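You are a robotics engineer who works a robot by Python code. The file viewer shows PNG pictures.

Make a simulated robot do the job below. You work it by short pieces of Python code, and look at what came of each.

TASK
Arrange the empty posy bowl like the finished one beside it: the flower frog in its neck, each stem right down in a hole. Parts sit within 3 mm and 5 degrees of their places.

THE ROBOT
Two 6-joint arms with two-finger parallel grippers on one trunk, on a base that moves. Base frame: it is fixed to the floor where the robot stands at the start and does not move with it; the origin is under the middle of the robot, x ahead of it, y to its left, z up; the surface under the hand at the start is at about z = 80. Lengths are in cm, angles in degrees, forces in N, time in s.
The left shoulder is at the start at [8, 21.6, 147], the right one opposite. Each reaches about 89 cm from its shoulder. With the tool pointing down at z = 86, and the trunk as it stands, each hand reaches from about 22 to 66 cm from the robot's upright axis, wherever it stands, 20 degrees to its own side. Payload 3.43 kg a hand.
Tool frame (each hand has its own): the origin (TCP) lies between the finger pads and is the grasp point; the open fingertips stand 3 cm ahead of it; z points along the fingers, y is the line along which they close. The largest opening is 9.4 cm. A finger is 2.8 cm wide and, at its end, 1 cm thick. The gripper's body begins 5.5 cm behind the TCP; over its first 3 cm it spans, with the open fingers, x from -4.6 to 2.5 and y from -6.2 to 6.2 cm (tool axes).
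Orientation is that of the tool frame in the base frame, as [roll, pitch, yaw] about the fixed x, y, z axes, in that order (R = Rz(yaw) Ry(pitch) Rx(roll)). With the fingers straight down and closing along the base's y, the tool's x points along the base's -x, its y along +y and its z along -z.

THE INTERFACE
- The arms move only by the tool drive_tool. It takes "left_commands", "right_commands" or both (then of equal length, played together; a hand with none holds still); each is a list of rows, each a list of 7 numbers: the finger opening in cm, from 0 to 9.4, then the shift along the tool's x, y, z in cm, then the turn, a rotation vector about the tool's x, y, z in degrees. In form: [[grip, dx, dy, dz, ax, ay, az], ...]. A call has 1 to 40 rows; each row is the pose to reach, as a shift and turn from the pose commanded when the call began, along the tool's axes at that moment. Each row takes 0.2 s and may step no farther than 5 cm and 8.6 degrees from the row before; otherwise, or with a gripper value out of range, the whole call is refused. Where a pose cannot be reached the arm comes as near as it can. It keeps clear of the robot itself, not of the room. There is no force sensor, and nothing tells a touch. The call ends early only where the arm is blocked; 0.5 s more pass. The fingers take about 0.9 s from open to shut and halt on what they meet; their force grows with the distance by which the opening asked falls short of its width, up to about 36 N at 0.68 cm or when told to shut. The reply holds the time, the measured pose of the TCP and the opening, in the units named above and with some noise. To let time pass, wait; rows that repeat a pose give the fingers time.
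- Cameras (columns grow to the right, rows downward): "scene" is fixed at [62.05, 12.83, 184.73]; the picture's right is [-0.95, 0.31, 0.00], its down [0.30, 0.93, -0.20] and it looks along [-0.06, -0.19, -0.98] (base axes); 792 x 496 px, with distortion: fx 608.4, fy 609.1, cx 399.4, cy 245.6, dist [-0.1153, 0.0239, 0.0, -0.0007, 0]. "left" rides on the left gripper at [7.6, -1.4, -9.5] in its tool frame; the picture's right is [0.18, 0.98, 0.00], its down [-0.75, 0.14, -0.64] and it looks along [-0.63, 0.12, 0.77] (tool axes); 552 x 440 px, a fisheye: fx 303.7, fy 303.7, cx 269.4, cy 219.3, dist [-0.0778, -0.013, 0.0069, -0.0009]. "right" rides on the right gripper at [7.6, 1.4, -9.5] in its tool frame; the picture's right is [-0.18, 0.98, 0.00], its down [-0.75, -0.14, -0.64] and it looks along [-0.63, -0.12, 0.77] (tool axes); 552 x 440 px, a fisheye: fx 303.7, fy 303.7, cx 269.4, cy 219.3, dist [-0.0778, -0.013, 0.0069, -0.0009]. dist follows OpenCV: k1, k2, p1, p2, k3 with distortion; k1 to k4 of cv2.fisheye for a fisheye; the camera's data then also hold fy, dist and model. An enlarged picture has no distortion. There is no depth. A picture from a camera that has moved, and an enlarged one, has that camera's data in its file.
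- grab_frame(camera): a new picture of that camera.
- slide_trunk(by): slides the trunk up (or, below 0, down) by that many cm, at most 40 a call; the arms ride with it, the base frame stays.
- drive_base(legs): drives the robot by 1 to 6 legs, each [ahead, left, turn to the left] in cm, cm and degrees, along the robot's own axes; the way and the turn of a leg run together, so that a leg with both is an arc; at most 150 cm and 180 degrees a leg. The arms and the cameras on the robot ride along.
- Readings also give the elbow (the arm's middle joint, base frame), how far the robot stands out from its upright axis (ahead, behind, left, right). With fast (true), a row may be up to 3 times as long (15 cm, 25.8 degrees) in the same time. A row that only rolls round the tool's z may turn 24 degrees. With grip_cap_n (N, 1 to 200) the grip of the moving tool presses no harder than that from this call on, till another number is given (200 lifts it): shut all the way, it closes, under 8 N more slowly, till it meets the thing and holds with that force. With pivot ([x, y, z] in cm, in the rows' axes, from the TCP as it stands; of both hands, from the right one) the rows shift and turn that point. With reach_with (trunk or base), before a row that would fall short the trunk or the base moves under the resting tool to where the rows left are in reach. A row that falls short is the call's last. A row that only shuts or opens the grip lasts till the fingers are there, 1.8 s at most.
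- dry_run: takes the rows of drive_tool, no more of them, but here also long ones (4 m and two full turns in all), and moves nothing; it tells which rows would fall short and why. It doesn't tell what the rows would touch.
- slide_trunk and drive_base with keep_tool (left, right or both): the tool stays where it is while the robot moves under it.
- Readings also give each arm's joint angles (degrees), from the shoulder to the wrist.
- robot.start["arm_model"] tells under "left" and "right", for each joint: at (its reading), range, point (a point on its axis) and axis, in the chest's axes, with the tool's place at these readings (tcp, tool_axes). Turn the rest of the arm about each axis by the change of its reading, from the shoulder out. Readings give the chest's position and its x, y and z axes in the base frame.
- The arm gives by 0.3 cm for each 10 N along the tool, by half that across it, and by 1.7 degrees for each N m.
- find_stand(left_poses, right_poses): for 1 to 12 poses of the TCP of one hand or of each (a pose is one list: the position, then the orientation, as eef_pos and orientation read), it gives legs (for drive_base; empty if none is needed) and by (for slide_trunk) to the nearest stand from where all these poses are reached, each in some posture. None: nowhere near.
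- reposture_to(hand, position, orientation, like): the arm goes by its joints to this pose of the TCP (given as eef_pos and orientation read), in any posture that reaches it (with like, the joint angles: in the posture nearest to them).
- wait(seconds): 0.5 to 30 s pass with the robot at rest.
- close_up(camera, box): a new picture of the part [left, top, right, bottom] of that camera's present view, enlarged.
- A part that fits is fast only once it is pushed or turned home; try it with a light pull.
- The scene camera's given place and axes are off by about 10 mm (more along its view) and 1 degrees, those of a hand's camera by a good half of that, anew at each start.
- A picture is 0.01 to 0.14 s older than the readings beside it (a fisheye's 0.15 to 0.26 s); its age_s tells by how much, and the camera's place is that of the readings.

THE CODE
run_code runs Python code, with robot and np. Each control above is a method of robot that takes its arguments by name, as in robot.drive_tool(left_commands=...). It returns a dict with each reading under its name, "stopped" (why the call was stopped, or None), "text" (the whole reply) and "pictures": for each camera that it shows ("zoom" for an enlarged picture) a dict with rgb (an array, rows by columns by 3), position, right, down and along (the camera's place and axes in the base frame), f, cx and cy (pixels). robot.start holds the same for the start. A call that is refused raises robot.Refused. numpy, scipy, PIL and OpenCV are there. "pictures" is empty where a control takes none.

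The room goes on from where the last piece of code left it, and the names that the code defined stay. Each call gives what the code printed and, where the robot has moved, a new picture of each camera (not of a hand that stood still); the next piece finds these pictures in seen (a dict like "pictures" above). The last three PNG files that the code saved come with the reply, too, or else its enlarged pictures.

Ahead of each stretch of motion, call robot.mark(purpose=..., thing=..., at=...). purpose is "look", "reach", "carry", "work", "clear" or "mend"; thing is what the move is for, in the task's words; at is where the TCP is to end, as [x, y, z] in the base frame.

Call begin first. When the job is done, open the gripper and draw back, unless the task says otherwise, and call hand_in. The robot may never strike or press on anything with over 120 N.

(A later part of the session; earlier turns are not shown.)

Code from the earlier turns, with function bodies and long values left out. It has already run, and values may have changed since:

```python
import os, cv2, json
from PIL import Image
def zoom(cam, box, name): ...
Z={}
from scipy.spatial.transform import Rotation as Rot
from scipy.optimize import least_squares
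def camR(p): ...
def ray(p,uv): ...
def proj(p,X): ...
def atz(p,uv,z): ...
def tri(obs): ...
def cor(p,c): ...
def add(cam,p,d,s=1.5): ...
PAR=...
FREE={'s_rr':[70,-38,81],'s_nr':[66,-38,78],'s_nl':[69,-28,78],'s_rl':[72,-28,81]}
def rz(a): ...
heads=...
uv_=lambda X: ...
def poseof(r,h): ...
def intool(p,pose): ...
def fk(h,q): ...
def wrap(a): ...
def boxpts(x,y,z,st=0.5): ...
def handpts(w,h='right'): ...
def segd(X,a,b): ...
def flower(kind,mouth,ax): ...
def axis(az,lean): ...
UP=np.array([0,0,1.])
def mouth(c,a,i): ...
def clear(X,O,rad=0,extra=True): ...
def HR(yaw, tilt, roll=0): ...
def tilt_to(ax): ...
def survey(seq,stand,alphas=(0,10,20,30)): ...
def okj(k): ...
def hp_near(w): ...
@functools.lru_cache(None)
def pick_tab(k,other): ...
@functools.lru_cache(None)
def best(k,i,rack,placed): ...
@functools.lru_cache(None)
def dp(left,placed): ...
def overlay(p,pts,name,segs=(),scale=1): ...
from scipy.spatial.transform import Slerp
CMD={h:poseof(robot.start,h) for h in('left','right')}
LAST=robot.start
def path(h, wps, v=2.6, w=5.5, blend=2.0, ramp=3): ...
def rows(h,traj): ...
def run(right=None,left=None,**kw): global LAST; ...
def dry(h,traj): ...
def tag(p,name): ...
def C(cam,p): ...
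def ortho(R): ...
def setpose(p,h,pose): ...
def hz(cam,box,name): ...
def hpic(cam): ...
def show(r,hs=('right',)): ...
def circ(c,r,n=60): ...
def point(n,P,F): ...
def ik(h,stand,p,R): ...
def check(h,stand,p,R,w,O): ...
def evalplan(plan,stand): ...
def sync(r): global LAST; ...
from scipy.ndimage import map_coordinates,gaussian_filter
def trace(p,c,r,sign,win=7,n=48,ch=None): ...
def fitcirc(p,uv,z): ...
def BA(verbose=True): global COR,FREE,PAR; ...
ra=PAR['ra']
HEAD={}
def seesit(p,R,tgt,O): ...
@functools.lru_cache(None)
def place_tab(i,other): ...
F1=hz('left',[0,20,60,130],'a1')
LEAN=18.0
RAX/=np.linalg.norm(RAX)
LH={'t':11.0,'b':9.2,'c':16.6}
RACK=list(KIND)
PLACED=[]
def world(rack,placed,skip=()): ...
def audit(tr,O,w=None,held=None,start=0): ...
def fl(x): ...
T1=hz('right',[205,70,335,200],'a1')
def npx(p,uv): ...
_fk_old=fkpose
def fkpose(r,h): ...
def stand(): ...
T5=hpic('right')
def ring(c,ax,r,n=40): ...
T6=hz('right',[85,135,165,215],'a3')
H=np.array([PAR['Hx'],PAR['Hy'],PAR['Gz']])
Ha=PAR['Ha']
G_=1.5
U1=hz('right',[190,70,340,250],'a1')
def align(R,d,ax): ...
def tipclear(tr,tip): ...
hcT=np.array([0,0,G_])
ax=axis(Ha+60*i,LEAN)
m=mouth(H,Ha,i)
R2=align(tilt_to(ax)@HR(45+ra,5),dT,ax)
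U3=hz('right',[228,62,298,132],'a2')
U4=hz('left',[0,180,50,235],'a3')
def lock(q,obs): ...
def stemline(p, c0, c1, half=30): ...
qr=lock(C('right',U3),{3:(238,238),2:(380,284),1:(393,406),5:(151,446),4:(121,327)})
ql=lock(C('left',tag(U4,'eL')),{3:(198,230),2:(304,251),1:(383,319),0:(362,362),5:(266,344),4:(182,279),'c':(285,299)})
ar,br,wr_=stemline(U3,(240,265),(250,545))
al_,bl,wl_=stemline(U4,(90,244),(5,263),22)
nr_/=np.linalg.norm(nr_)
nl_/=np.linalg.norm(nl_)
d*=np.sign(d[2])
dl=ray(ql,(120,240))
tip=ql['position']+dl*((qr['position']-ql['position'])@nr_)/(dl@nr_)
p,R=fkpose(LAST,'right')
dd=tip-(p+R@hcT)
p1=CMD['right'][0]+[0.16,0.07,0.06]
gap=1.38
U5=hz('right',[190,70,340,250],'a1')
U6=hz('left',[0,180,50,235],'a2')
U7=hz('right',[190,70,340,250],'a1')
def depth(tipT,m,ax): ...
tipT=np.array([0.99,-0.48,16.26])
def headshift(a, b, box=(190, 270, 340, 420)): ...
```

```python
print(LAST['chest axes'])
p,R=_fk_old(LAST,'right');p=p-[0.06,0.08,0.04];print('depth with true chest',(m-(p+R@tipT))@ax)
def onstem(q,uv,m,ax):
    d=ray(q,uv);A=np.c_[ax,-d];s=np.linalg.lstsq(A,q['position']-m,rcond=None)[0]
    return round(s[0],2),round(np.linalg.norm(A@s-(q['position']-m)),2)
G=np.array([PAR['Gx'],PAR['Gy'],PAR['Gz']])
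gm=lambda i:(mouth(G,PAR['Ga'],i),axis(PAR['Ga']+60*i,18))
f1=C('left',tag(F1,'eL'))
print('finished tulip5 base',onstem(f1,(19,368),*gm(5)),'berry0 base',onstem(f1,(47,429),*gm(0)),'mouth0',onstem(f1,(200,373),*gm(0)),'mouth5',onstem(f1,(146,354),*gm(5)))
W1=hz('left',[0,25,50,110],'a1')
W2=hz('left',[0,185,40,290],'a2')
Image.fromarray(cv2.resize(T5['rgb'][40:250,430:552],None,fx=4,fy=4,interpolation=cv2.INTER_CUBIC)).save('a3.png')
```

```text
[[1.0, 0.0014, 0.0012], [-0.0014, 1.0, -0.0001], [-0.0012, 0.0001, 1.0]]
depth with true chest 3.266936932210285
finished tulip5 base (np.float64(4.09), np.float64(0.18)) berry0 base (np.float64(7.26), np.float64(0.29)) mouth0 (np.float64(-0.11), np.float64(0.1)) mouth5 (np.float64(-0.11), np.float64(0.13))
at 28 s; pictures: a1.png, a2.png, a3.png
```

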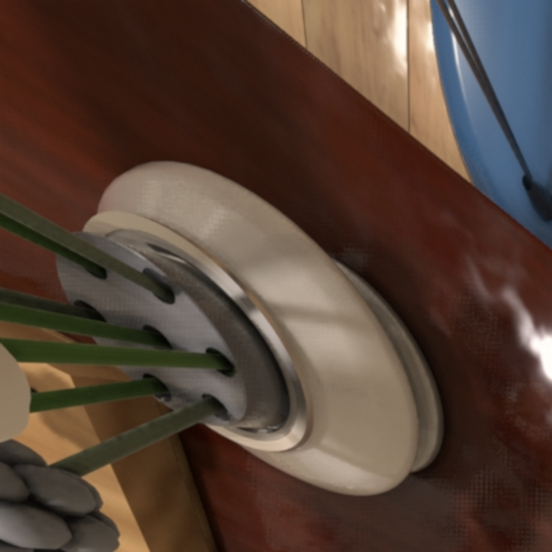

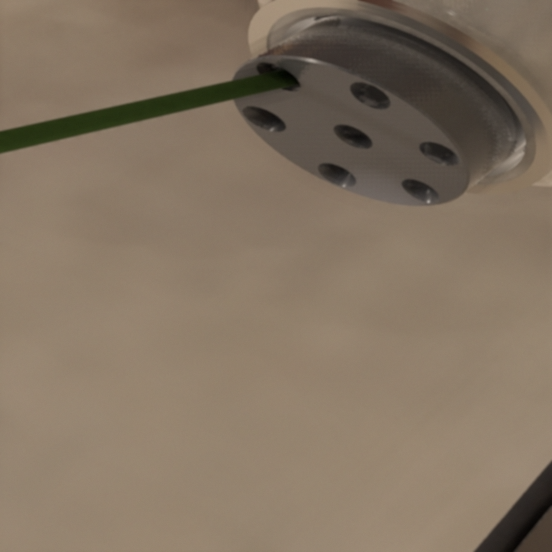

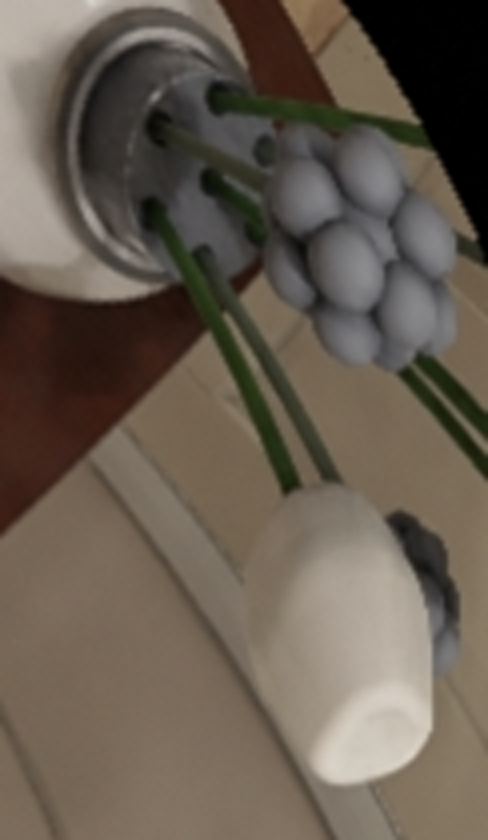

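```python
t5=C('right',tag(T5,'e6'));zf=C('scene',Z['fin']);zs=C('scene',Z['rack'])
X,e=tri([(t5,(430+375/4-.4,40+732/4-.4)),(zf,(228,190))]);m5,a5=gm(5);print('finished tulip top',(X-m5)@a5,e,np.linalg.norm(np.cross(X-m5,a5)))
X,e=tri([(C('right',T6),(270,405)),(zs,(236,202))]);print('rack tulip top',np.linalg.norm(X-point('h_fc',PAR,FREE)),e)
X,e=tri([(C('right',T1),(245,425)),(zs,(378,346))]);print('rack tulip ml top',np.linalg.norm(X-point('h_ml',PAR,FREE)),e)
X,e=tri([(t5,(430+360/4-.4,40+247/4-.4)),(zf,(368,110))]);m4,a4=gm(4);print('finished berry',(X-m4)@a4,e,np.linalg.norm(np.cross(X-m4,a4)))
for k,uv in(('nl',(323,55)),('mr',(95,51))):
    X,e=tri([(t5,uv),(zs,heads[k])]);print('rack berry',k,np.linalg.norm(X-point('h_'+k,PAR,FREE)),e,X);HEAD[k]=X
```

```text
finished tulip top 13.769175198908632 [0.08, 0.08] 0.3969672609978791
rack tulip top 13.719265722391315 [0.07, 0.07]
rack tulip ml top 13.955513565230628 [0.01, 0.01]
finished berry 9.44552326636747 [0.01, 0.01] 0.1200338271831152
rack berry nl 9.27318548443668 [0.03, 0.03] [62.3  -4.84 93.15]
rack berry mr 9.403723294148822 [0.11, 0.11] [ 64.08 -19.39  93.28]
at 28 s; pictures: none, as the robot has not moved
```

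```python
def ecc(a,b,mask,mode=cv2.MOTION_AFFINE):
    A=cv2.cvtColor(a['rgb'],cv2.COLOR_RGB2GRAY).astype(np.float32);B=cv2.cvtColor(b['rgb'],cv2.COLOR_RGB2GRAY).astype(np.float32)
    M=np.eye(2,3,dtype=np.float32);cc,M=cv2.findTransformECC(A,B,M,mode,(3,200,1e-7),mask,3);return cc,M
yy,xx=np.mgrid[:552,:552]
mk=((((xx-266)/100)**2+((yy-187)/80)**2<1)&(np.abs(xx-261)>16)).astype(np.uint8)
cc,M=ecc(U5,U7,mk);np.set_printoptions(precision=4);print(cc,M);np.set_printoptions(precision=2)
dist=np.linalg.norm(U5['position']-H);print('dist',dist,'advance ~',dist*(1-1/M[0,0])/np.cos(np.radians(21)))
mk=((((xx-265)/105)**2+((yy-415)/145)**2<1)).astype(np.uint8);print(ecc(U5,U7,mk,cv2.MOTION_TRANSLATION),ecc(U1,U5,mk,cv2.MOTION_TRANSLATION))
W3=hz('right',[425,0,552,110],'a1')
W4=hz('right',[235,75,285,125],'a2')
W5=hz('right',[20,40,110,130],'a3')
```

```text
0.9871344931331596 [[ 1.0132  0.0005 -4.533 ]
 [-0.0004  1.0049 -0.5738]]
dist 25.10788293009765 advance ~ 0.3501488750589861
(0.9975268838236346, array([[ 1.  ,  0.  , -0.04],
       [ 0.  ,  1.  ,  1.7 ]], dtype=float32)) (0.8097233896616443, array([[ 1.  ,  0.  , -6.44],
       [ 0.  ,  1.  ,  1.73]], dtype=float32))
at 28 s; pictures: a1.png, a2.png, a3.png
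```

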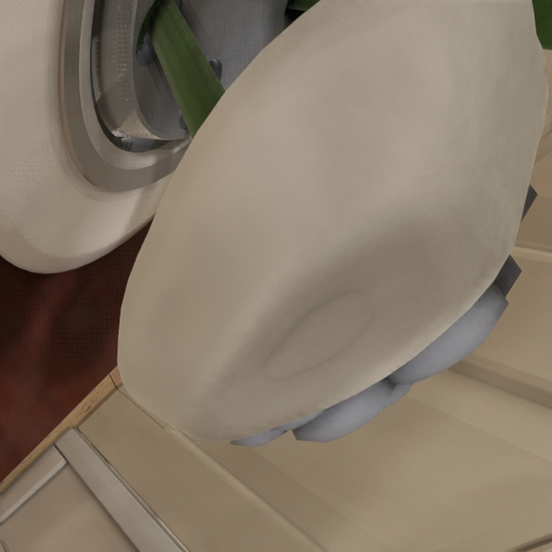

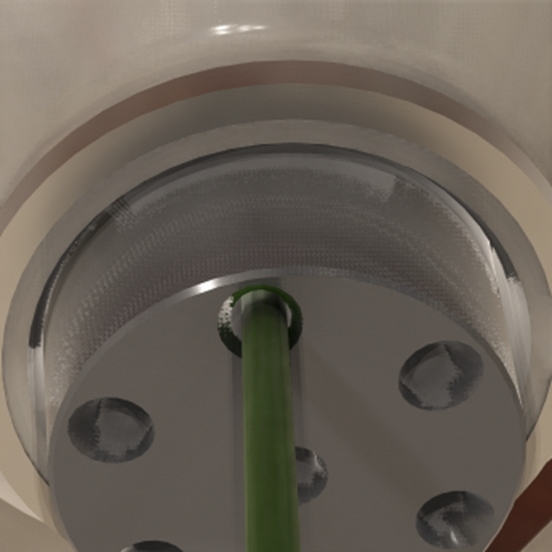

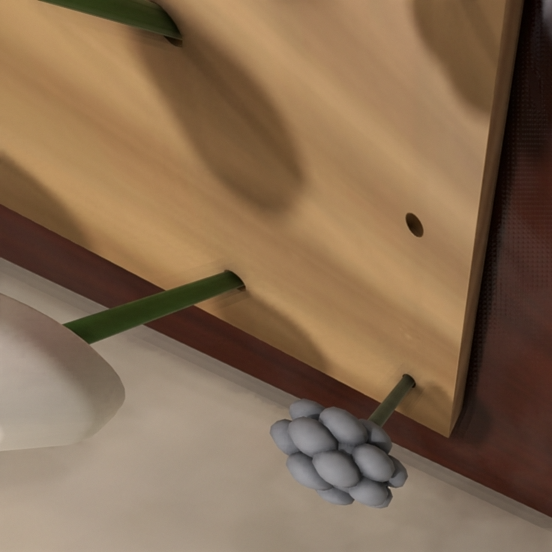

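```python
r=run(right=path('right',[(p1-ax*(gap+3.05),R2,0,0.5)]))
U9=hz('right',[190,70,340,250],'a1');U10=hz('left',[0,180,50,235],'a2')
mk=((((xx-266)/100)**2+((yy-187)/80)**2<1)&(np.abs(xx-261)>16)).astype(np.uint8)
np.set_printoptions(precision=4);print(ecc(U5,U9,mk))
mk=((((xx-265)/105)**2+((yy-415)/145)**2<1)).astype(np.uint8);print(ecc(U7,U9,mk,cv2.MOTION_TRANSLATION))
mk=((((xx-285)/130)**2+((yy-295)/80)**2<1)).astype(np.uint8);print('frog in left',ecc(U6,U10,mk,cv2.MOTION_TRANSLATION))
mk=((yy<150)&(xx>150)).astype(np.uint8);print('bowl in left',ecc(U6,U10,mk,cv2.MOTION_TRANSLATION));np.set_printoptions(precision=2)
```

```text
t 29.4 stopped None
right [ 74.55   3.8  102.56] err [0.   0.03 0.06] read-fk [0.02 0.01 0.  ] rot err [-0.04  0.04 -0.15] open 3.4 q [-0.6, 6.2, 0.0, 103.2, 10.0, -90.5, -23.0] chest [21.27, 21.39, 150.25]
(0.9901290756969192, array([[ 1.0016, -0.0022, -1.4653],
       [ 0.0016,  1.0005,  0.0465]], dtype=float32))
(0.9971794744069916, array([[ 1.    ,  0.    , -0.4285],
       [ 0.    ,  1.    ,  4.2523]], dtype=float32))
frog in left (0.9979949390825881, array([[ 1.    ,  0.    , -0.6348],
       [ 0.    ,  1.    , -0.7903]], dtype=float32))
bowl in left (0.9971384977916109, array([[ 1.    ,  0.    , -1.3611],
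       [ 0.    ,  1.    , -1.1589]], dtype=float32))
at 29 s; pictures: scene, right, a1.png, a2.png
```

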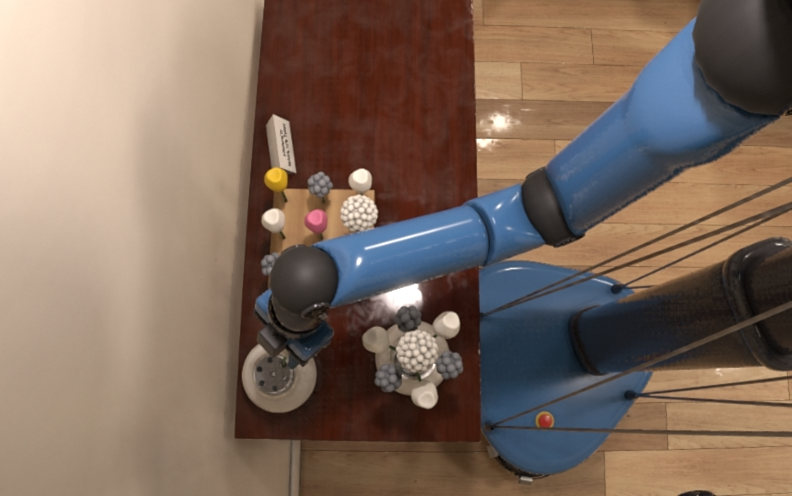

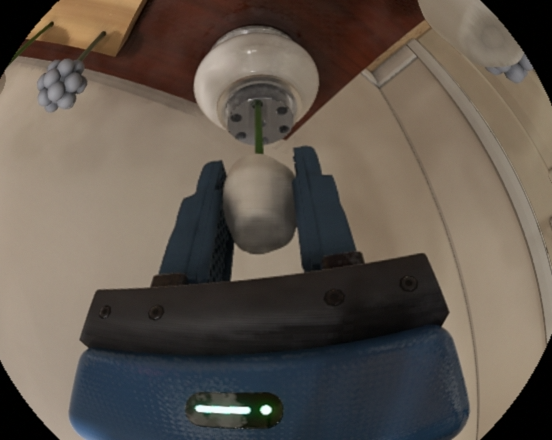

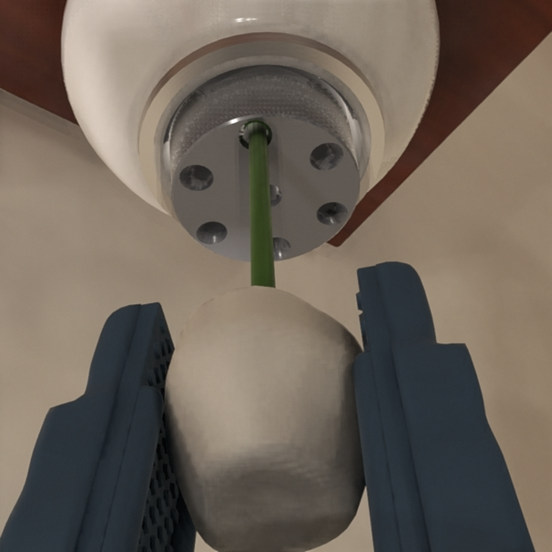

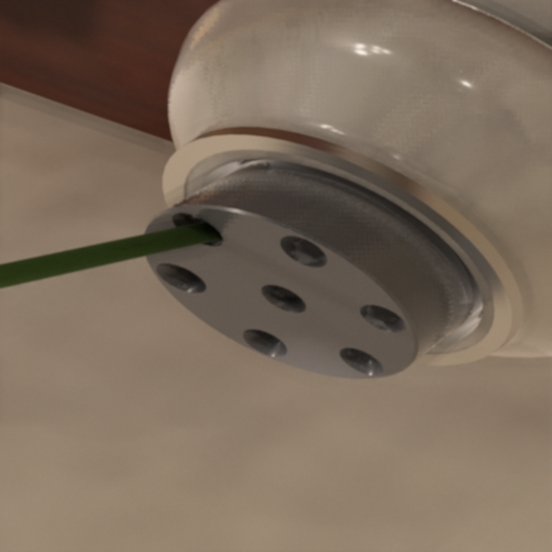

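```python
pe=p1-ax*(gap+3.8)
r=run(right=path('right',[(pe,R2,0,0.5)]))
robot.mark(purpose='clear',thing='white tulip',at=fl(pe+ax*5))
r=run(right=[(pe,R2,4.8)])
PLACED.append(3)
k='nr';O=world([x for x in RACK if x!=k],PLACED);hc=point('h_'+k,PAR,FREE)+RAX*LH['t']
for al in(30,33):
  print(al,[(y,round(min(check('right',stand(),hc-G_*HR(y+ra,al)[:,2]+dp_,HR(y+ra,al),w,O)[0][0] for dp_,w in((0,5.0),(UP*2,3.5),(UP*4,3.5),(UP*6,3.5))),1)) for y in range(15,91,10)])
i=5;m=mouth(H,Ha,i);O=world([x for x in RACK if x!=k],PLACED)
for y in(-30,-15,0,15,30,45):
    o=[]
    for ln,L_ in((14,15.8),(15,13.3),(17,11.3)):
        a_=axis(Ha+60*i,ln);R=tilt_to(a_)@HR(y+ra,30);c,kk=check('right',stand(),m+a_*L_-G_*R[:,2],R,4.6,O);o.append((round(c[0],1),c[1],round(kk['j6']),round(seesit(m+a_*L_-G_*R[:,2],R,m,O),1)))
    print(y,o)
W6=hz('right',[190,70,340,250],'a1')
```

```text
t 30.3 stopped None
right [ 74.71   3.84 101.97] err [-0.05 -0.03  0.19] read-fk [-0.01 -0.03  0.13] rot err [ 0.05  0.12 -0.1 ] open 3.4 q [-0.6, 6.3, 0.0, 102.0, 10.1, -89.5, -23.2] chest [21.24, 21.22, 150.27]
t 31.1 stopped None
right [ 74.74   3.84 101.87] err [-0.02 -0.03  0.09] read-fk [ 0.05  0.1  -0.01] rot err [ 0.07 -0.07 -0.17] open 4.82 q [-0.6, 6.2, 0.0, 101.9, 10.1, -89.1, -23.2] chest [21.3, 21.33, 150.26]
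30 [(15, np.float64(0.7)), (25, np.float64(0.7)), (35, np.float64(0.5)), (45, np.float64(0.6)), (55, np.float64(0.8)), (65, np.float64(1.1)), (75, np.float64(1.2)), (85, np.float64(1.3))]
33 [(15, np.float64(0.7)), (25, np.float64(0.7)), (35, np.float64(0.5)), (45, np.float64(0.5)), (55, np.float64(0.8)), (65, np.float64(1.1)), (75, np.float64(1.2)), (85, np.float64(1.3))]
-30 [(np.float64(1.5), 'wall', -100, np.float64(3.9)), (np.float64(1.8), 'wall', -97, np.float64(3.8)), (np.float64(1.6), 'wall', -94, np.float64(3.8))]
-15 [(np.float64(1.9), 'wall', -96, np.float64(3.6)), (np.float64(2.1), 'wall', -93, np.float64(3.5)), (np.float64(2.0), 'wall', -91, np.float64(3.5))]
0 [(np.float64(2.2), 'wall', -93, np.float64(2.5)), (np.float64(2.5), 'wall', -90, np.float64(2.2)), (np.float64(2.3), 'wall', -88, np.float64(2.1))]
15 [(np.float64(1.9), 'wall', -91, np.float64(1.5)), (np.float64(2.1), 'wall', -88, np.float64(1.0)), (np.float64(2.0), 'wall', -86, np.float64(0.7))]
30 [(np.float64(1.6), 'wall', -91, np.float64(1.5)), (np.float64(1.8), 'wall', -88, np.float64(1.0)), (np.float64(1.7), 'wall', -86, np.float64(0.8))]
45 [(np.float64(0.4), 'wall', -92, np.float64(2.4)), (np.float64(0.6), 'wall', -89, np.float64(2.3)), (np.float64(0.6), 'wall', -87, np.float64(2.4))]
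at 31 s; pictures: scene, right, a1.png
```

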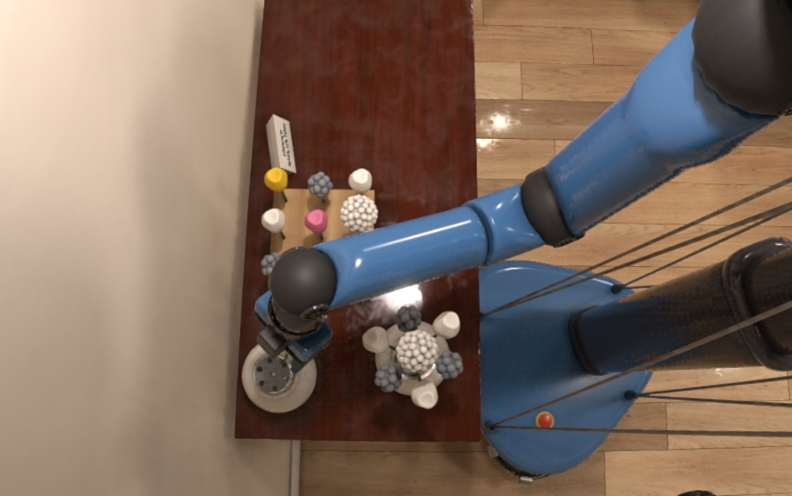

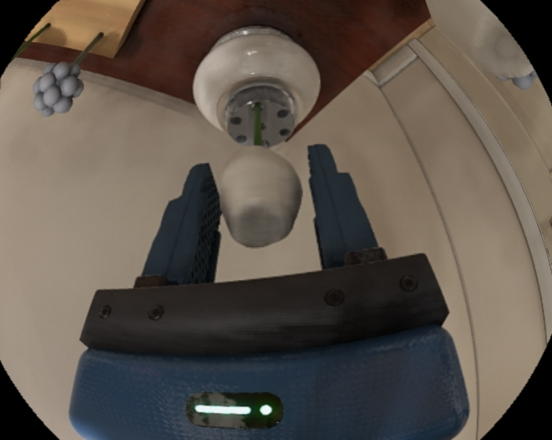

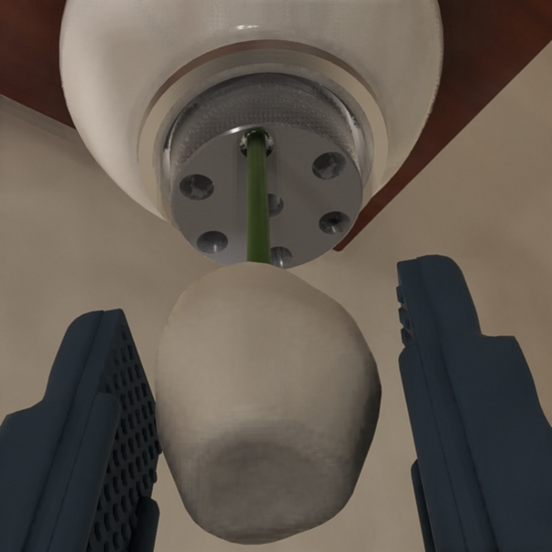

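```python
k='nr';hc=point('h_'+k,PAR,FREE)+RAX*LH['t'];Rg=HR(60+ra,32);pg=hc-G_*Rg[:,2]
p0,Rc=CMD['right']
tr=path('right',[(p0+ax*6.0,Rc,5.0,2.0),(np.array([65,-6,110.0]),HR(32,28),5.2),(np.array([56.5,-18.0,107.5]),Rg,5.2),(pg-5.0*Rg[:,2],Rg,5.2,2.0)],v=3.0)
a=audit(tr,world(RACK,PLACED));a2=audit(tr[4:],world(RACK,PLACED))
assert a[0]>0.15 and a2[0]>1 and a[2]
robot.mark(purpose='reach',thing='white tulip',at=fl(pg))
r=run(right=tr)
A1=hz('right',[195,30,335,200],'a1');m=point('h_'+k,PAR,FREE)
def tulipov(m,a): return [[m,m+a*14],ring(m+a*11.2,a,1.78),ring(m+a*13.85,a,1.2)]
overlay(C('right',A1),[m],'a1',tulipov(m,RAX))
A2=hz('scene',[225,320,335,430],'a2')
```

```text
18 rows; hand [(0.64, 'H3', 0), (0.66, 'H3', 1), (0.88, 'H3', 2)] | load [] | j6 min -113.0 D max 48.4
every row is in reach
14 rows; hand [(1.86, 'r_nr', 13), (2.15, 'r_nr', 12), (2.24, 'r_nc', 6)] | load [] | j6 min -113.0 D max 45.1
every row is in reach
t 35.8 stopped None
right [ 55.18 -19.36 100.65] err [-0.01  0.08  0.06] read-fk [-0.    0.01  0.08] rot err [-0.12  0.06 -0.09] open 5.18 q [56.0, -6.2, 0.0, 110.5, 33.0, -105.3, -87.5] chest [21.41, 21.25, 150.24]
at 36 s; pictures: scene, right, a1.png, a2.png
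```

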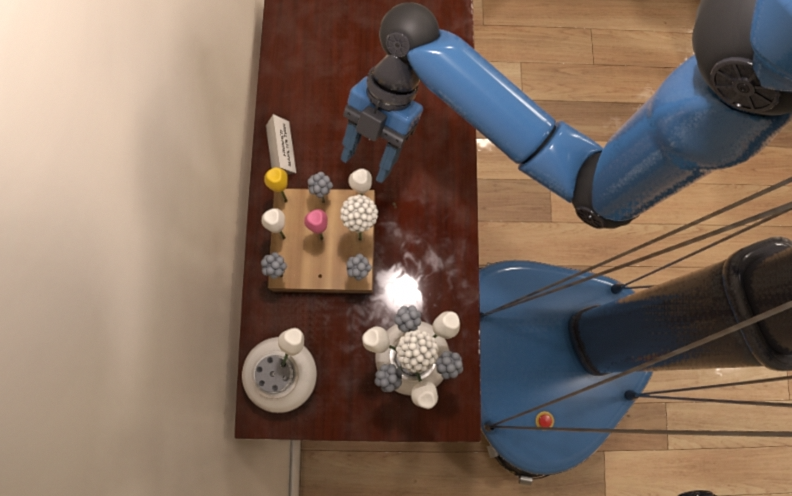

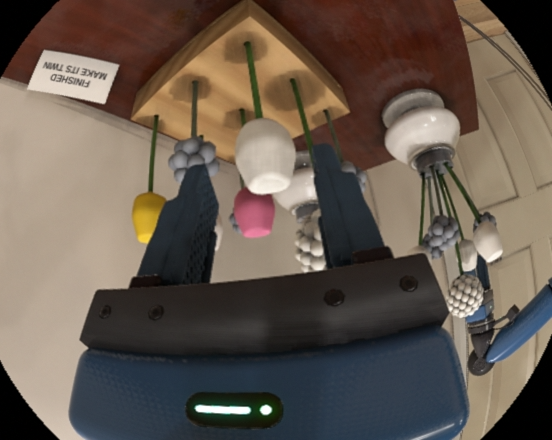

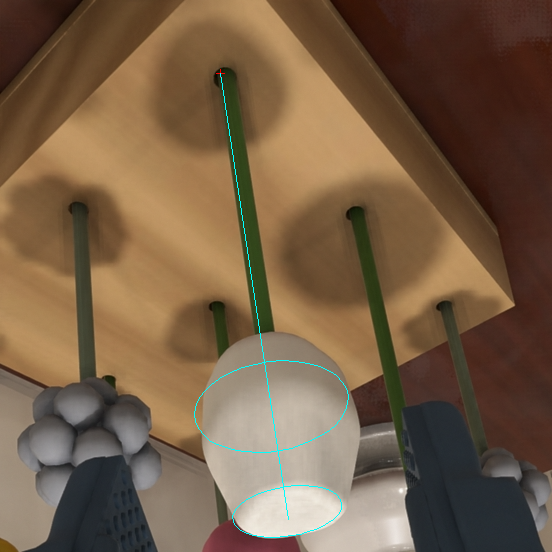

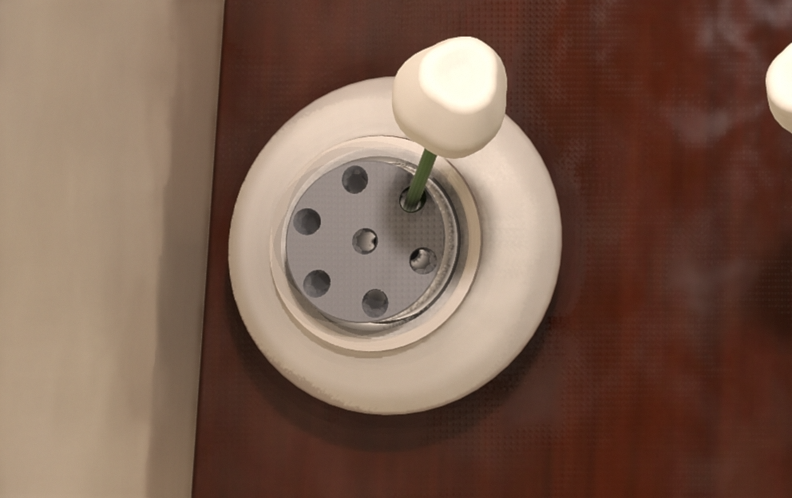

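```python
A3=hz('right',[400,135,520,325],'a2');A3b=hz('right',[410,140,510,280],'a3');A1full=hpic('right')
hc=hc+0.16*Rg[:,1];pg=hc-G_*Rg[:,2]
RACK.remove(k)
tr=path('right',[(pg,Rg,5.0)],v=1.5)
a=audit(tr,world(RACK,PLACED));assert a[0]>0.7 and a[2]
r=run(right=tr+[(pg,Rg,0.0)],grip_cap_n=10)
A4=hz('right',[180,20,340,250],'a1')
```

```text
6 rows; hand [(1.22, 'r_mr', 5), (1.43, 'r_mr', 4), (2.06, 'r_mr', 3)] | load [] | j6 min -105.0 D max 48.0
every row is in reach
t 38.8 stopped None
right [ 57.21 -17.61  96.48] err [ 0.1  -0.01  0.13] read-fk [-0.05 -0.   -0.07] rot err [-0.02  0.15 -0.09] open 3.4 q [51.1, -6.9, 0.0, 103.7, 32.1, -96.5, -87.4] chest [21.4, 21.26, 150.24]
at 39 s; pictures: scene, right, a2.png, a3.png, a1.png
```

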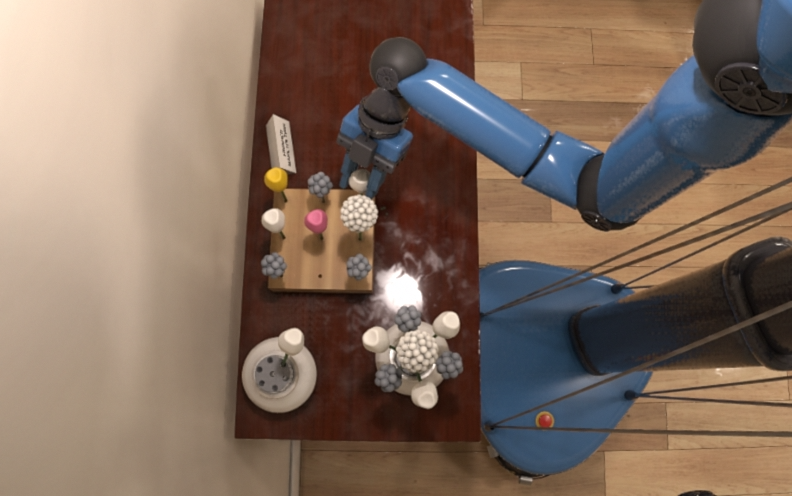

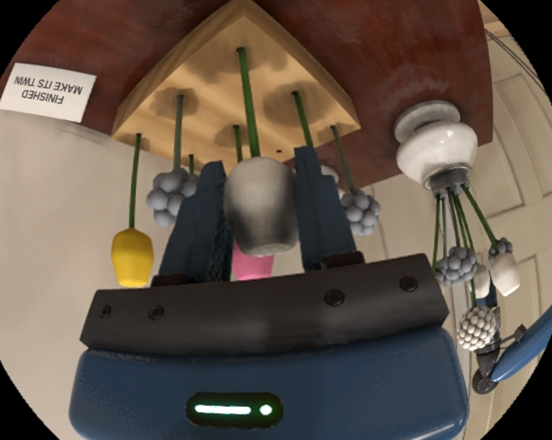

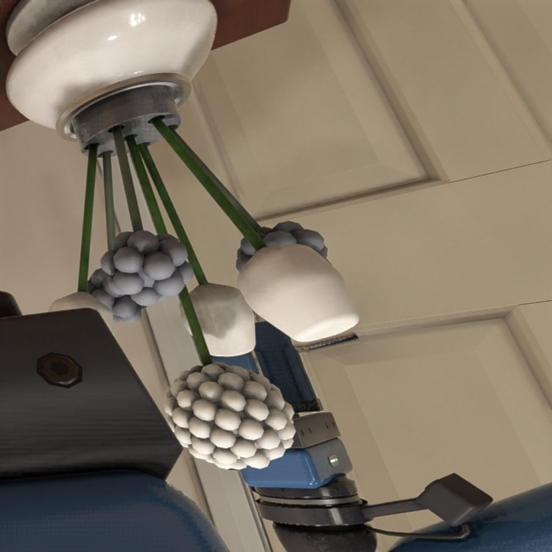

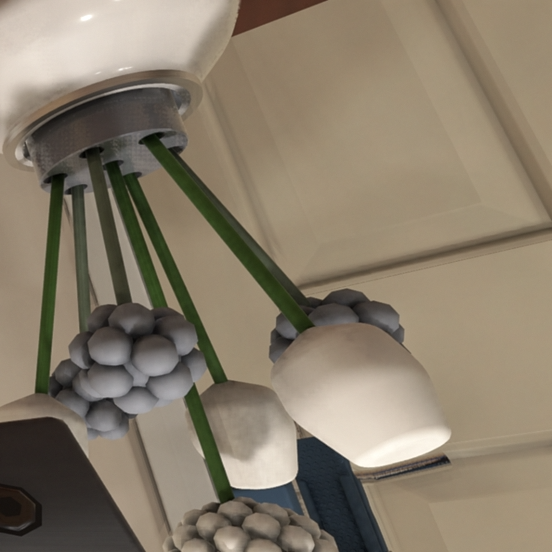

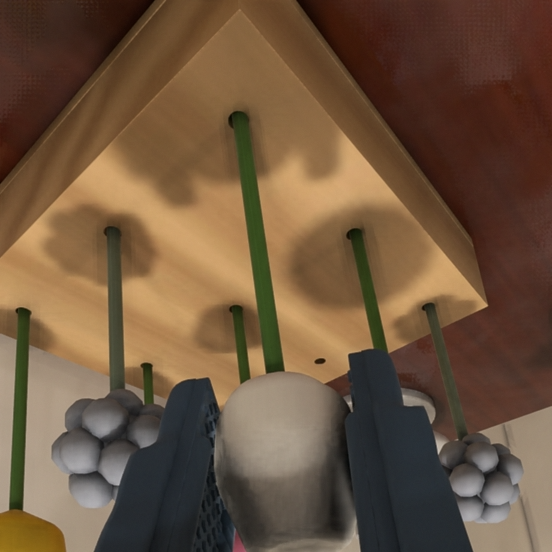

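```python
add('right',tag(A4,'e7'),{'Rnr':(241,11),'Rnl':(488,305),'Bnl':(473,243),'h_nr':(238,119),'h_nc':(354,235),'h_nl':(429,307),'h_mr':(112,232),'h_mc':(236,309),'h_ml':(320,361),'h_fr':(23,311),'h_fc':(147,366)},1.5)
add('right',tag(U3,'e8'),{'H_3':(238,238),'H_2':(380,284),'H_1':(393,406),'H_5':(151,446),'H_4':(121,327)},1.5)
BA()
H=np.array([PAR['Hx'],PAR['Hy'],PAR['Gz']]);Ha=PAR['Ha']
G=np.array([PAR['Gx'],PAR['Gy'],PAR['Gz']])
a3=C('right',A3b);print('finished tulip3: mouth',onstem(a3,(152,141),*gm(3)),'base',onstem(a3,(306,329),*gm(3)),'top',onstem(a3,(405,446),*gm(3)))
a1=C('right',A1);mm=point('h_nr',PAR,FREE);print('rack: mouth',onstem(a1,(225,76),mm,RAX),'base',onstem(a1,(264,333),mm,RAX),'top',onstem(a1,(291,512),mm,RAX))
def inhand(k,L):
    p,R=fkpose(LAST,'right');d=R.T@(point('h_'+k,PAR,FREE)-p)-hcT;print('mouth distance',np.linalg.norm(d));n=np.linalg.norm(d);d/=n
    return d,hcT+d*(n+3.6)
dT,tipT=inhand('nr',14.8);print(dT,tipT,np.degrees(np.arctan2(dT[0],dT[2])))
i=5;m=mouth(H,Ha,i);ax=axis(Ha+60*i,LEAN);a14=axis(Ha+60*i,14.5)
R2=align(tilt_to(a14)@HR(5+ra,30),dT,a14)
def RS(Ra,Rb,s): return Slerp([0,1],Rot.from_matrix([Ra,Rb]))(s).as_matrix()
def viatip(X,R): return np.array(X,float)-R@tipT
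p0=CMD['right'][0];Rv=align(HR(12+ra,32),dT,UP)
Ra=RS(Rg,Rv,0.15);Rb=RS(Rg,Rv,0.5);Rc_=RS(Rv,R2,0.1)
tr=path('right',[(p0+UP*4.6,Rg,0,1.8),(viatip([59.5,-19.0,92],Ra),Ra,0),(viatip([63.0,-17.5,99.5],Rb),Rb,0),(viatip([70,-10,99.5],Rv),Rv,0),(viatip([77.0,-2.5,96.5],Rc_),Rc_,0),(viatip(m+a14*2.6+[-0.3,-0.3,0],R2),R2,0),(viatip(m+a14*1.0,R2),R2,0,1.2)],v=3.0)
a=audit(tr,world(RACK,PLACED),3.4,(hcT,tipT,1.9));c,X=tipclear(tr,tipT);print(c)
print([(j,round(float(check('right',stand(),p,R,3.4,world(RACK,PLACED))[0][0]),1),round(ik('right',stand(),p,R)['j6'])) for j,(p,R,g) in enumerate(tr)])
```

```text
zt 79.98(0.10) rx 66.69(0.05) ry -13.47(0.03) ra -19.75(0.09) rp 6.59(0.01) rw 8.77(0.01) rh 4.07(0.05) Fx 57.87(0.06) Fy -29.56(0.03) Fh 3.92(0.06) Fa 8.20(0.17) Fr 2.17(0.01) Gx 58.50(0.05) Gy 10.70(0.04) Gz 90.00(0.09) Ga 23.10(0.39) Tx 51.91(0.13) Ty 27.34(0.12) pw 1.34(0.03) pz 2.91(0.09) Kx 0.01(0.06) Ky -0.01(0.02) Kz 1.65(0.10) Ka 8.14(0.21) Nx 80.20(0.06) Ny 6.26(0.04) Nz 88.09(0.10) Nr 3.34(0.01) Hx 80.17(0.06) Hy 6.23(0.04) Ha 23.07(0.18)
{'scene': array([ 1.07,  0.5 ,  0.71, -0.17,  0.82, -1.04]), 'left': array([ 0.39,  0.07,  0.06, -0.22, -0.04,  1.05]), 'right': array([ 0.3 ,  0.51, -0.18,  0.24,  0.13, -0.65]), 'e1': array([ 0.03, -0.02, -0.01, -0.01, -0.02,  0.02]), 'e2': array([ 0.  , -0.02, -0.01,  0.02,  0.  ,  0.03]), 'e3': array([ 0.06, -0.02,  0.02, -0.05, -0.02, -0.04]), 'e3l': array([-0.02, -0.16, -0.02, -0.04,  0.01, -0.05]), 'e4': array([-0.06, -0.  ,  0.  , -0.01,  0.09,  0.02]), 'eL': array([-0.04, -0.05, -0.05, -0.02,  0.04, -0.01]), 'e5': array([ 0.03,  0.  , -0.02, -0.01, -0.05, -0.04]), 'e6': array([-0.05,  0.04,  0.01,  0.02,  0.04,  0.02]), 'e7': array([ 0.05,  0.01, -0.03, -0.02, -0.03, -0.02]), 'e8': array([ 0.  ,  0.03,  0.02,  0.03, -0.  ,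 -0.01])}
rms 0.533220230655564
finished tulip3: mouth (np.float64(0.11), np.float64(0.06)) base (np.float64(9.54), np.float64(0.08)) top (np.float64(13.96), np.float64(0.03))
rack: mouth (np.float64(-0.02), np.float64(0.08)) base (np.float64(8.89), np.float64(0.06)) top (np.float64(13.74), np.float64(0.04))
mouth distance 11.165621157559976
[ 0.52 -0.05  0.85] [ 7.67 -0.75 14.09] 31.342407075832476
23 rows; hand [(0.97, 'r_nc', 3), (1.66, 'r_nc', 2), (1.97, 'r_mr', 0)] | load [(1.37, 'r_mc', 10), (1.49, 'r_mc', 11), (1.56, 'r_mr', 6)] | j6 min -112.0 D max 54.2
every row is in reach
0.97
[(0, 2.0, -97), (1, 2.6, -99), (2, 1.7, -102), (3, 1.0, -105), (4, 2.0, -108), (5, 3.9, -110), (6, 5.5, -111), (7, 7.2, -112), (8, 8.8, -112), (9, 9.6, -110), (10, 10.1, -107), (11, 11.0, -104), (12, 11.8, -103), (13, 11.5, -101), (14, 10.4, -99), (15, 8.9, -97), (16, 7.4, -96), (17, 6.5, -95), (18, 5.0, -95), (19, 3.4, -94), (20, 2.3, -93), (21, 2.1, -92), (22, 2.2, -91)]
at 39 s; pictures: scene
```

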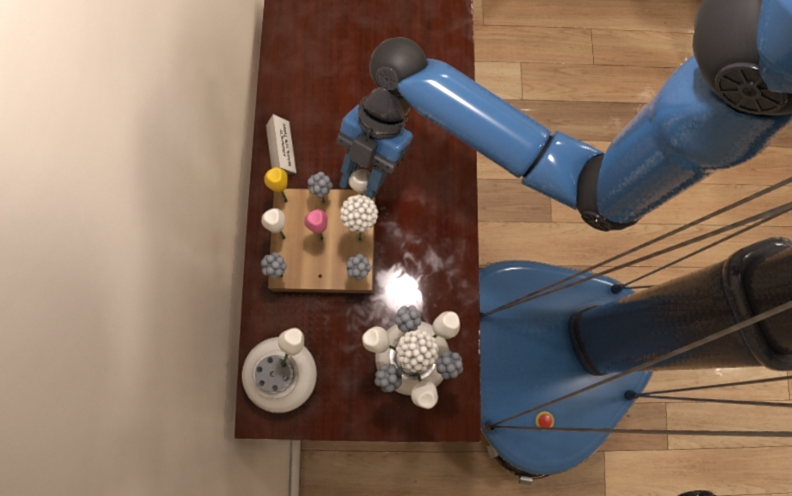

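```python
assert a[0]>0.9 and a[1]>1 and a[2]
robot.mark(purpose='carry',thing='white tulip',at=fl(viatip(m-ax*3.4,align(R2,dT,ax))))
r=run(right=tr)
def hover_pics(m,ax,tipT):
    p,R=fkpose(LAST,'right');q=C('right',hpic('right'));u=proj(q,H+UP*0.6)
    y0=max(0,u[1]-36);a=hz('right',[float(u[0]-36),float(y0),float(u[0]+36),float(y0+72)],'a1')
    b=hz('left',[0,180,50,235],'a2');tag(b,'eL')
    tip=p+R@tipT;d=R@dT
    for nm,pic in(('right',a),('left',b)):
        q=C(nm,pic);print(nm,'holes',{i:tuple(np.round(proj(q,mouth(H,Ha,i))).astype(int).tolist()) for i in[0,1,2,3,4,5,'c']},'tip',proj(q,tip),'stem 2cm',proj(q,tip-2*d))
    return a,b
Ur,Ul=hover_pics(m,ax,tipT);Uh=hz('right',[170,0,350,260],'a3')
```

```text
t 43.7 stopped None
right [ 84.66   2.56 106.77] err [0.11 0.07 0.1 ] read-fk [0.05 0.06 0.04] rot err [-0.16 -0.13 -0.03] open 3.4 q [-2.2, 23.0, 0.0, 87.7, 1.8, -91.1, 19.9] chest [21.39, 21.25, 150.24]
right holes {0: (392, 117), 1: (418, -87), 2: (288, -243), 3: (135, -154), 4: (135, 68), 5: (261, 185), 'c': (274, -8)} tip [275.39 239.67] stem 2cm [289.35 331.57]
left holes {0: (361, 362), 1: (382, 319), 2: (303, 252), 3: (198, 230), 4: (182, 278), 5: (265, 343), 'c': (284, 299)} tip [229.74 378.42] stem 2cm [150.58 440.38]
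at 44 s; pictures: scene, right, a1.png, a2.png, a3.png
```

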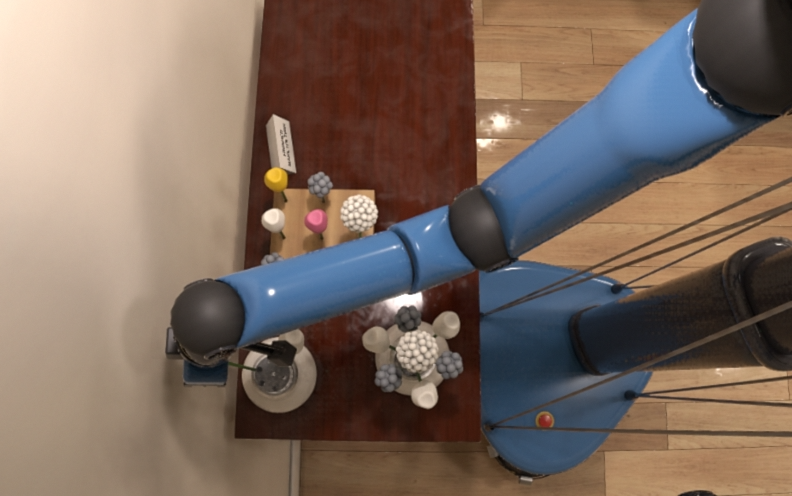

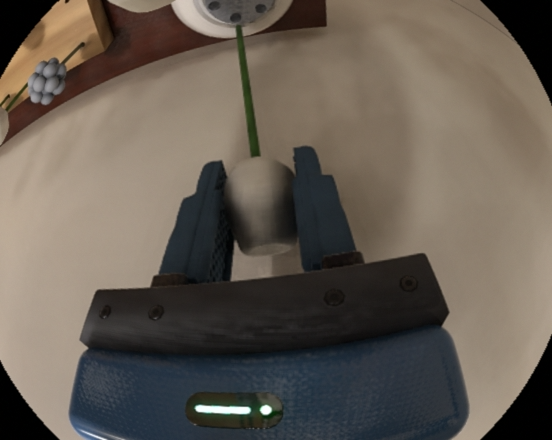

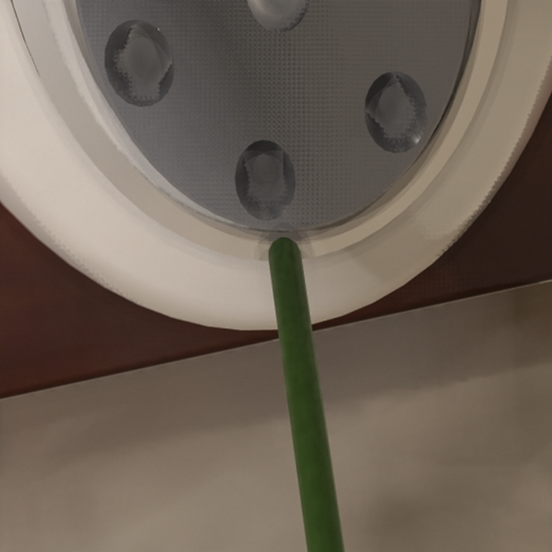

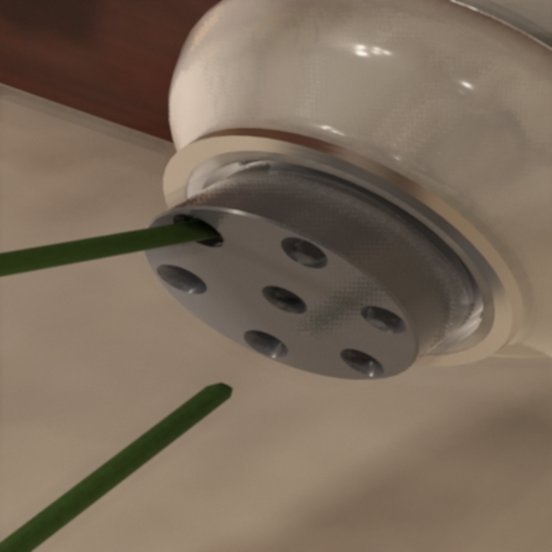

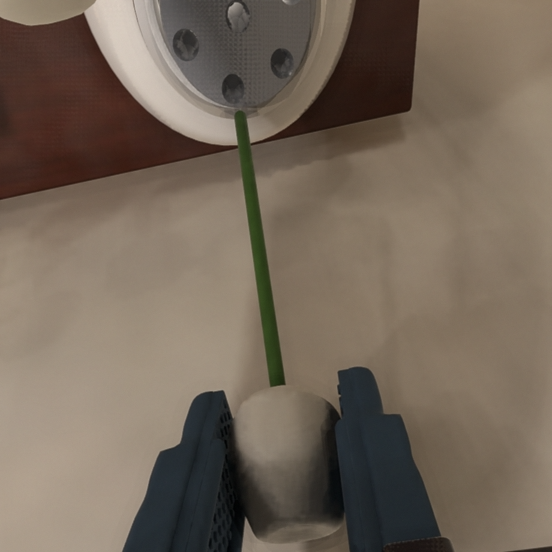

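```python
LOBS={3:(198,230),2:(304,251),1:(383,319),0:(362,362),5:(266,344),4:(182,279),'c':(285,299)}
def measure(Ur,Ul,robs,rline,rend,lline,ltip,m,ax,lobs=None):
    qr=lock(C('right',Ur),robs);ql=lock(C('left',Ul),lobs or {k:v for k,v in LOBS.items() if k not in PLACED})
    p,R=fkpose(LAST,'right');hc=p+R@hcT;d0=-(R@dT);t0=p+R@tipT;T=tilt_to(d0)
    shift=np.array([qr['cx']-Ur['cx'],qr['cy']-Ur['cy']])
    def ld(q,X,d,uv):
        a,b=proj(q,[X,X+3*d]);n=np.array([b[1]-a[1],a[0]-b[0]]);n/=np.linalg.norm(n);return (np.array(uv)-a)@n
    def res(x):
        X=x[:3];d=T@np.r_[x[3:],1];d/=np.linalg.norm(d);r=list(ld(qr,X,d,rline)/1.0)
        if lline is not None: r+=list(ld(ql,X,d,lline)/1.2)
        if ltip is not None: r+=list((proj(ql,X)-ltip)/2.0)
        else: r.append((np.linalg.norm(hc-X)-np.linalg.norm(tipT-hcT))/0.15)
        a,b=proj(qr,[X,X+3*d]);t=(b-a)/np.linalg.norm(b-a)
        sil=np.vstack([ring(X,d,0.13),ring(X+0.35*d,d,0.26)])
        r.append(((proj(qr,sil)@t).min()-np.array(rend)@t)/3.0)
        r+=list(np.cross(hc-X,d)/0.2)
        return r
    s=least_squares(res,np.r_[t0,0,0]);X=s.x[:3];d=T@np.r_[s.x[3:],1];d/=np.linalg.norm(d)
    gap=(X-m)@ax;lat=X-m-ax*gap
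    print('res',np.round(s.fun,1));print('tip',X,'vs model',X-t0,'gap',round(gap,2),'lateral',lat,'dir',d,'lean',np.degrees(np.arccos(d[2])).round(1),'off axis',np.degrees(np.arccos(d@ax)).round(1),'L',np.linalg.norm(hc-X).round(2))
    pc,Rc=CMD['right']
    return Rc.T@(X-pc),Rc.T@-d   # tip and direction in the commanded tool frame
rl=stemline(Ur,(287,270),(323,540),35);ll=stemline(Ul,(205,404),(20,537),22);print(rl,ll)
tipC,dC=measure(Ur,Ul,{5:(265.5,180),0:(395,112),4:(139,62)},rl[:2],(283,238),ll[:2],(228,387),m,ax)
```

```text
(array([285.94, 270.15]), array([323.64, 539.91]), np.float64(33.25)) (array([203.63, 402.21]), array([ 22.83, 540.69]), np.float64(23.5))
lock [ 3.56 -5.09] spread [0.63 0.3 ]
lock [ 0.83 -0.02] spread [0.34 0.59]
res [-0.   0.1 -0.5 -0.3 -0.7 -0.8 -0.   0.3 -0.6 -0.1]
tip [82.36  4.78 91.2 ] vs model [ 0.12 -0.03  0.15] gap 1.28 lateral [ 0.14  0.09 -0.02] dir [ 0.18 -0.15  0.97] lean 13.8 off axis 4.3 L 14.6
at 44 s; pictures: none, as the robot has not moved
```

```python
def insert_path(tipC,dC,m,ax,steps,v=0.8):
    wps=[];R=CMD['right'][1]
    for j,(dep,a) in enumerate(steps):
        R=align(R,dC,a);wps.append((m-ax*dep-R@tipC,R,0,0.6 if j==0 else v))
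    return path('right',wps,w=2.0)
az=Ha+60*i
tr=insert_path(tipC,dC,m,ax,[(-0.6,axis(az,14.5)),(1.0,axis(az,15.5)),(2.2,axis(az,17)),(3.65,axis(az,17.8))])
a=audit(tr,world(RACK,PLACED),4.8);assert a[0]>1.5 and a[2]
r=run(right=tr)
def seated(Uh_=None):
    p,R=_fk_old(LAST,'right');p=p-[0.08,0.05,0.04]
    print('depth by arm',((m-(p+R@tipC))@ax).round(2),'chest axes',LAST['chest axes'][2])
seated()
Uh2=hz('right',[170,0,350,260],'a1');Ul2=hz('left',[0,180,50,235],'a2')
mk=((((xx-288)/50)**2+((yy-463)/85)**2<1)).astype(np.uint8);print(ecc(Uh,Uh2,mk,cv2.MOTION_TRANSLATION))
```

```text
9 rows; hand [(2.11, 'wall', 5), (2.13, 'wall', 6), (2.15, 'wall', 1)] | load [] | j6 min -91.0 D max 57.1
every row is in reach
t 45.8 stopped None
right [ 84.39   2.83 102.11] err [0.23 0.03 0.36] read-fk [-0.05 -0.02  0.13] rot err [ 0.08 -0.22 -0.16] open 3.4 q [-1.6, 23.2, 0.0, 79.5, 4.2, -86.5, 19.7] chest [21.08, 21.24, 150.3]
depth by arm 3.2 chest axes [-0.0006, 0.0001, 1.0]
(0.9944842784200566, array([[ 1.  ,  0.  , -0.05],
       [ 0.  ,  1.  ,  0.47]], dtype=float32))
at 46 s; pictures: scene, right, a1.png, a2.png
```

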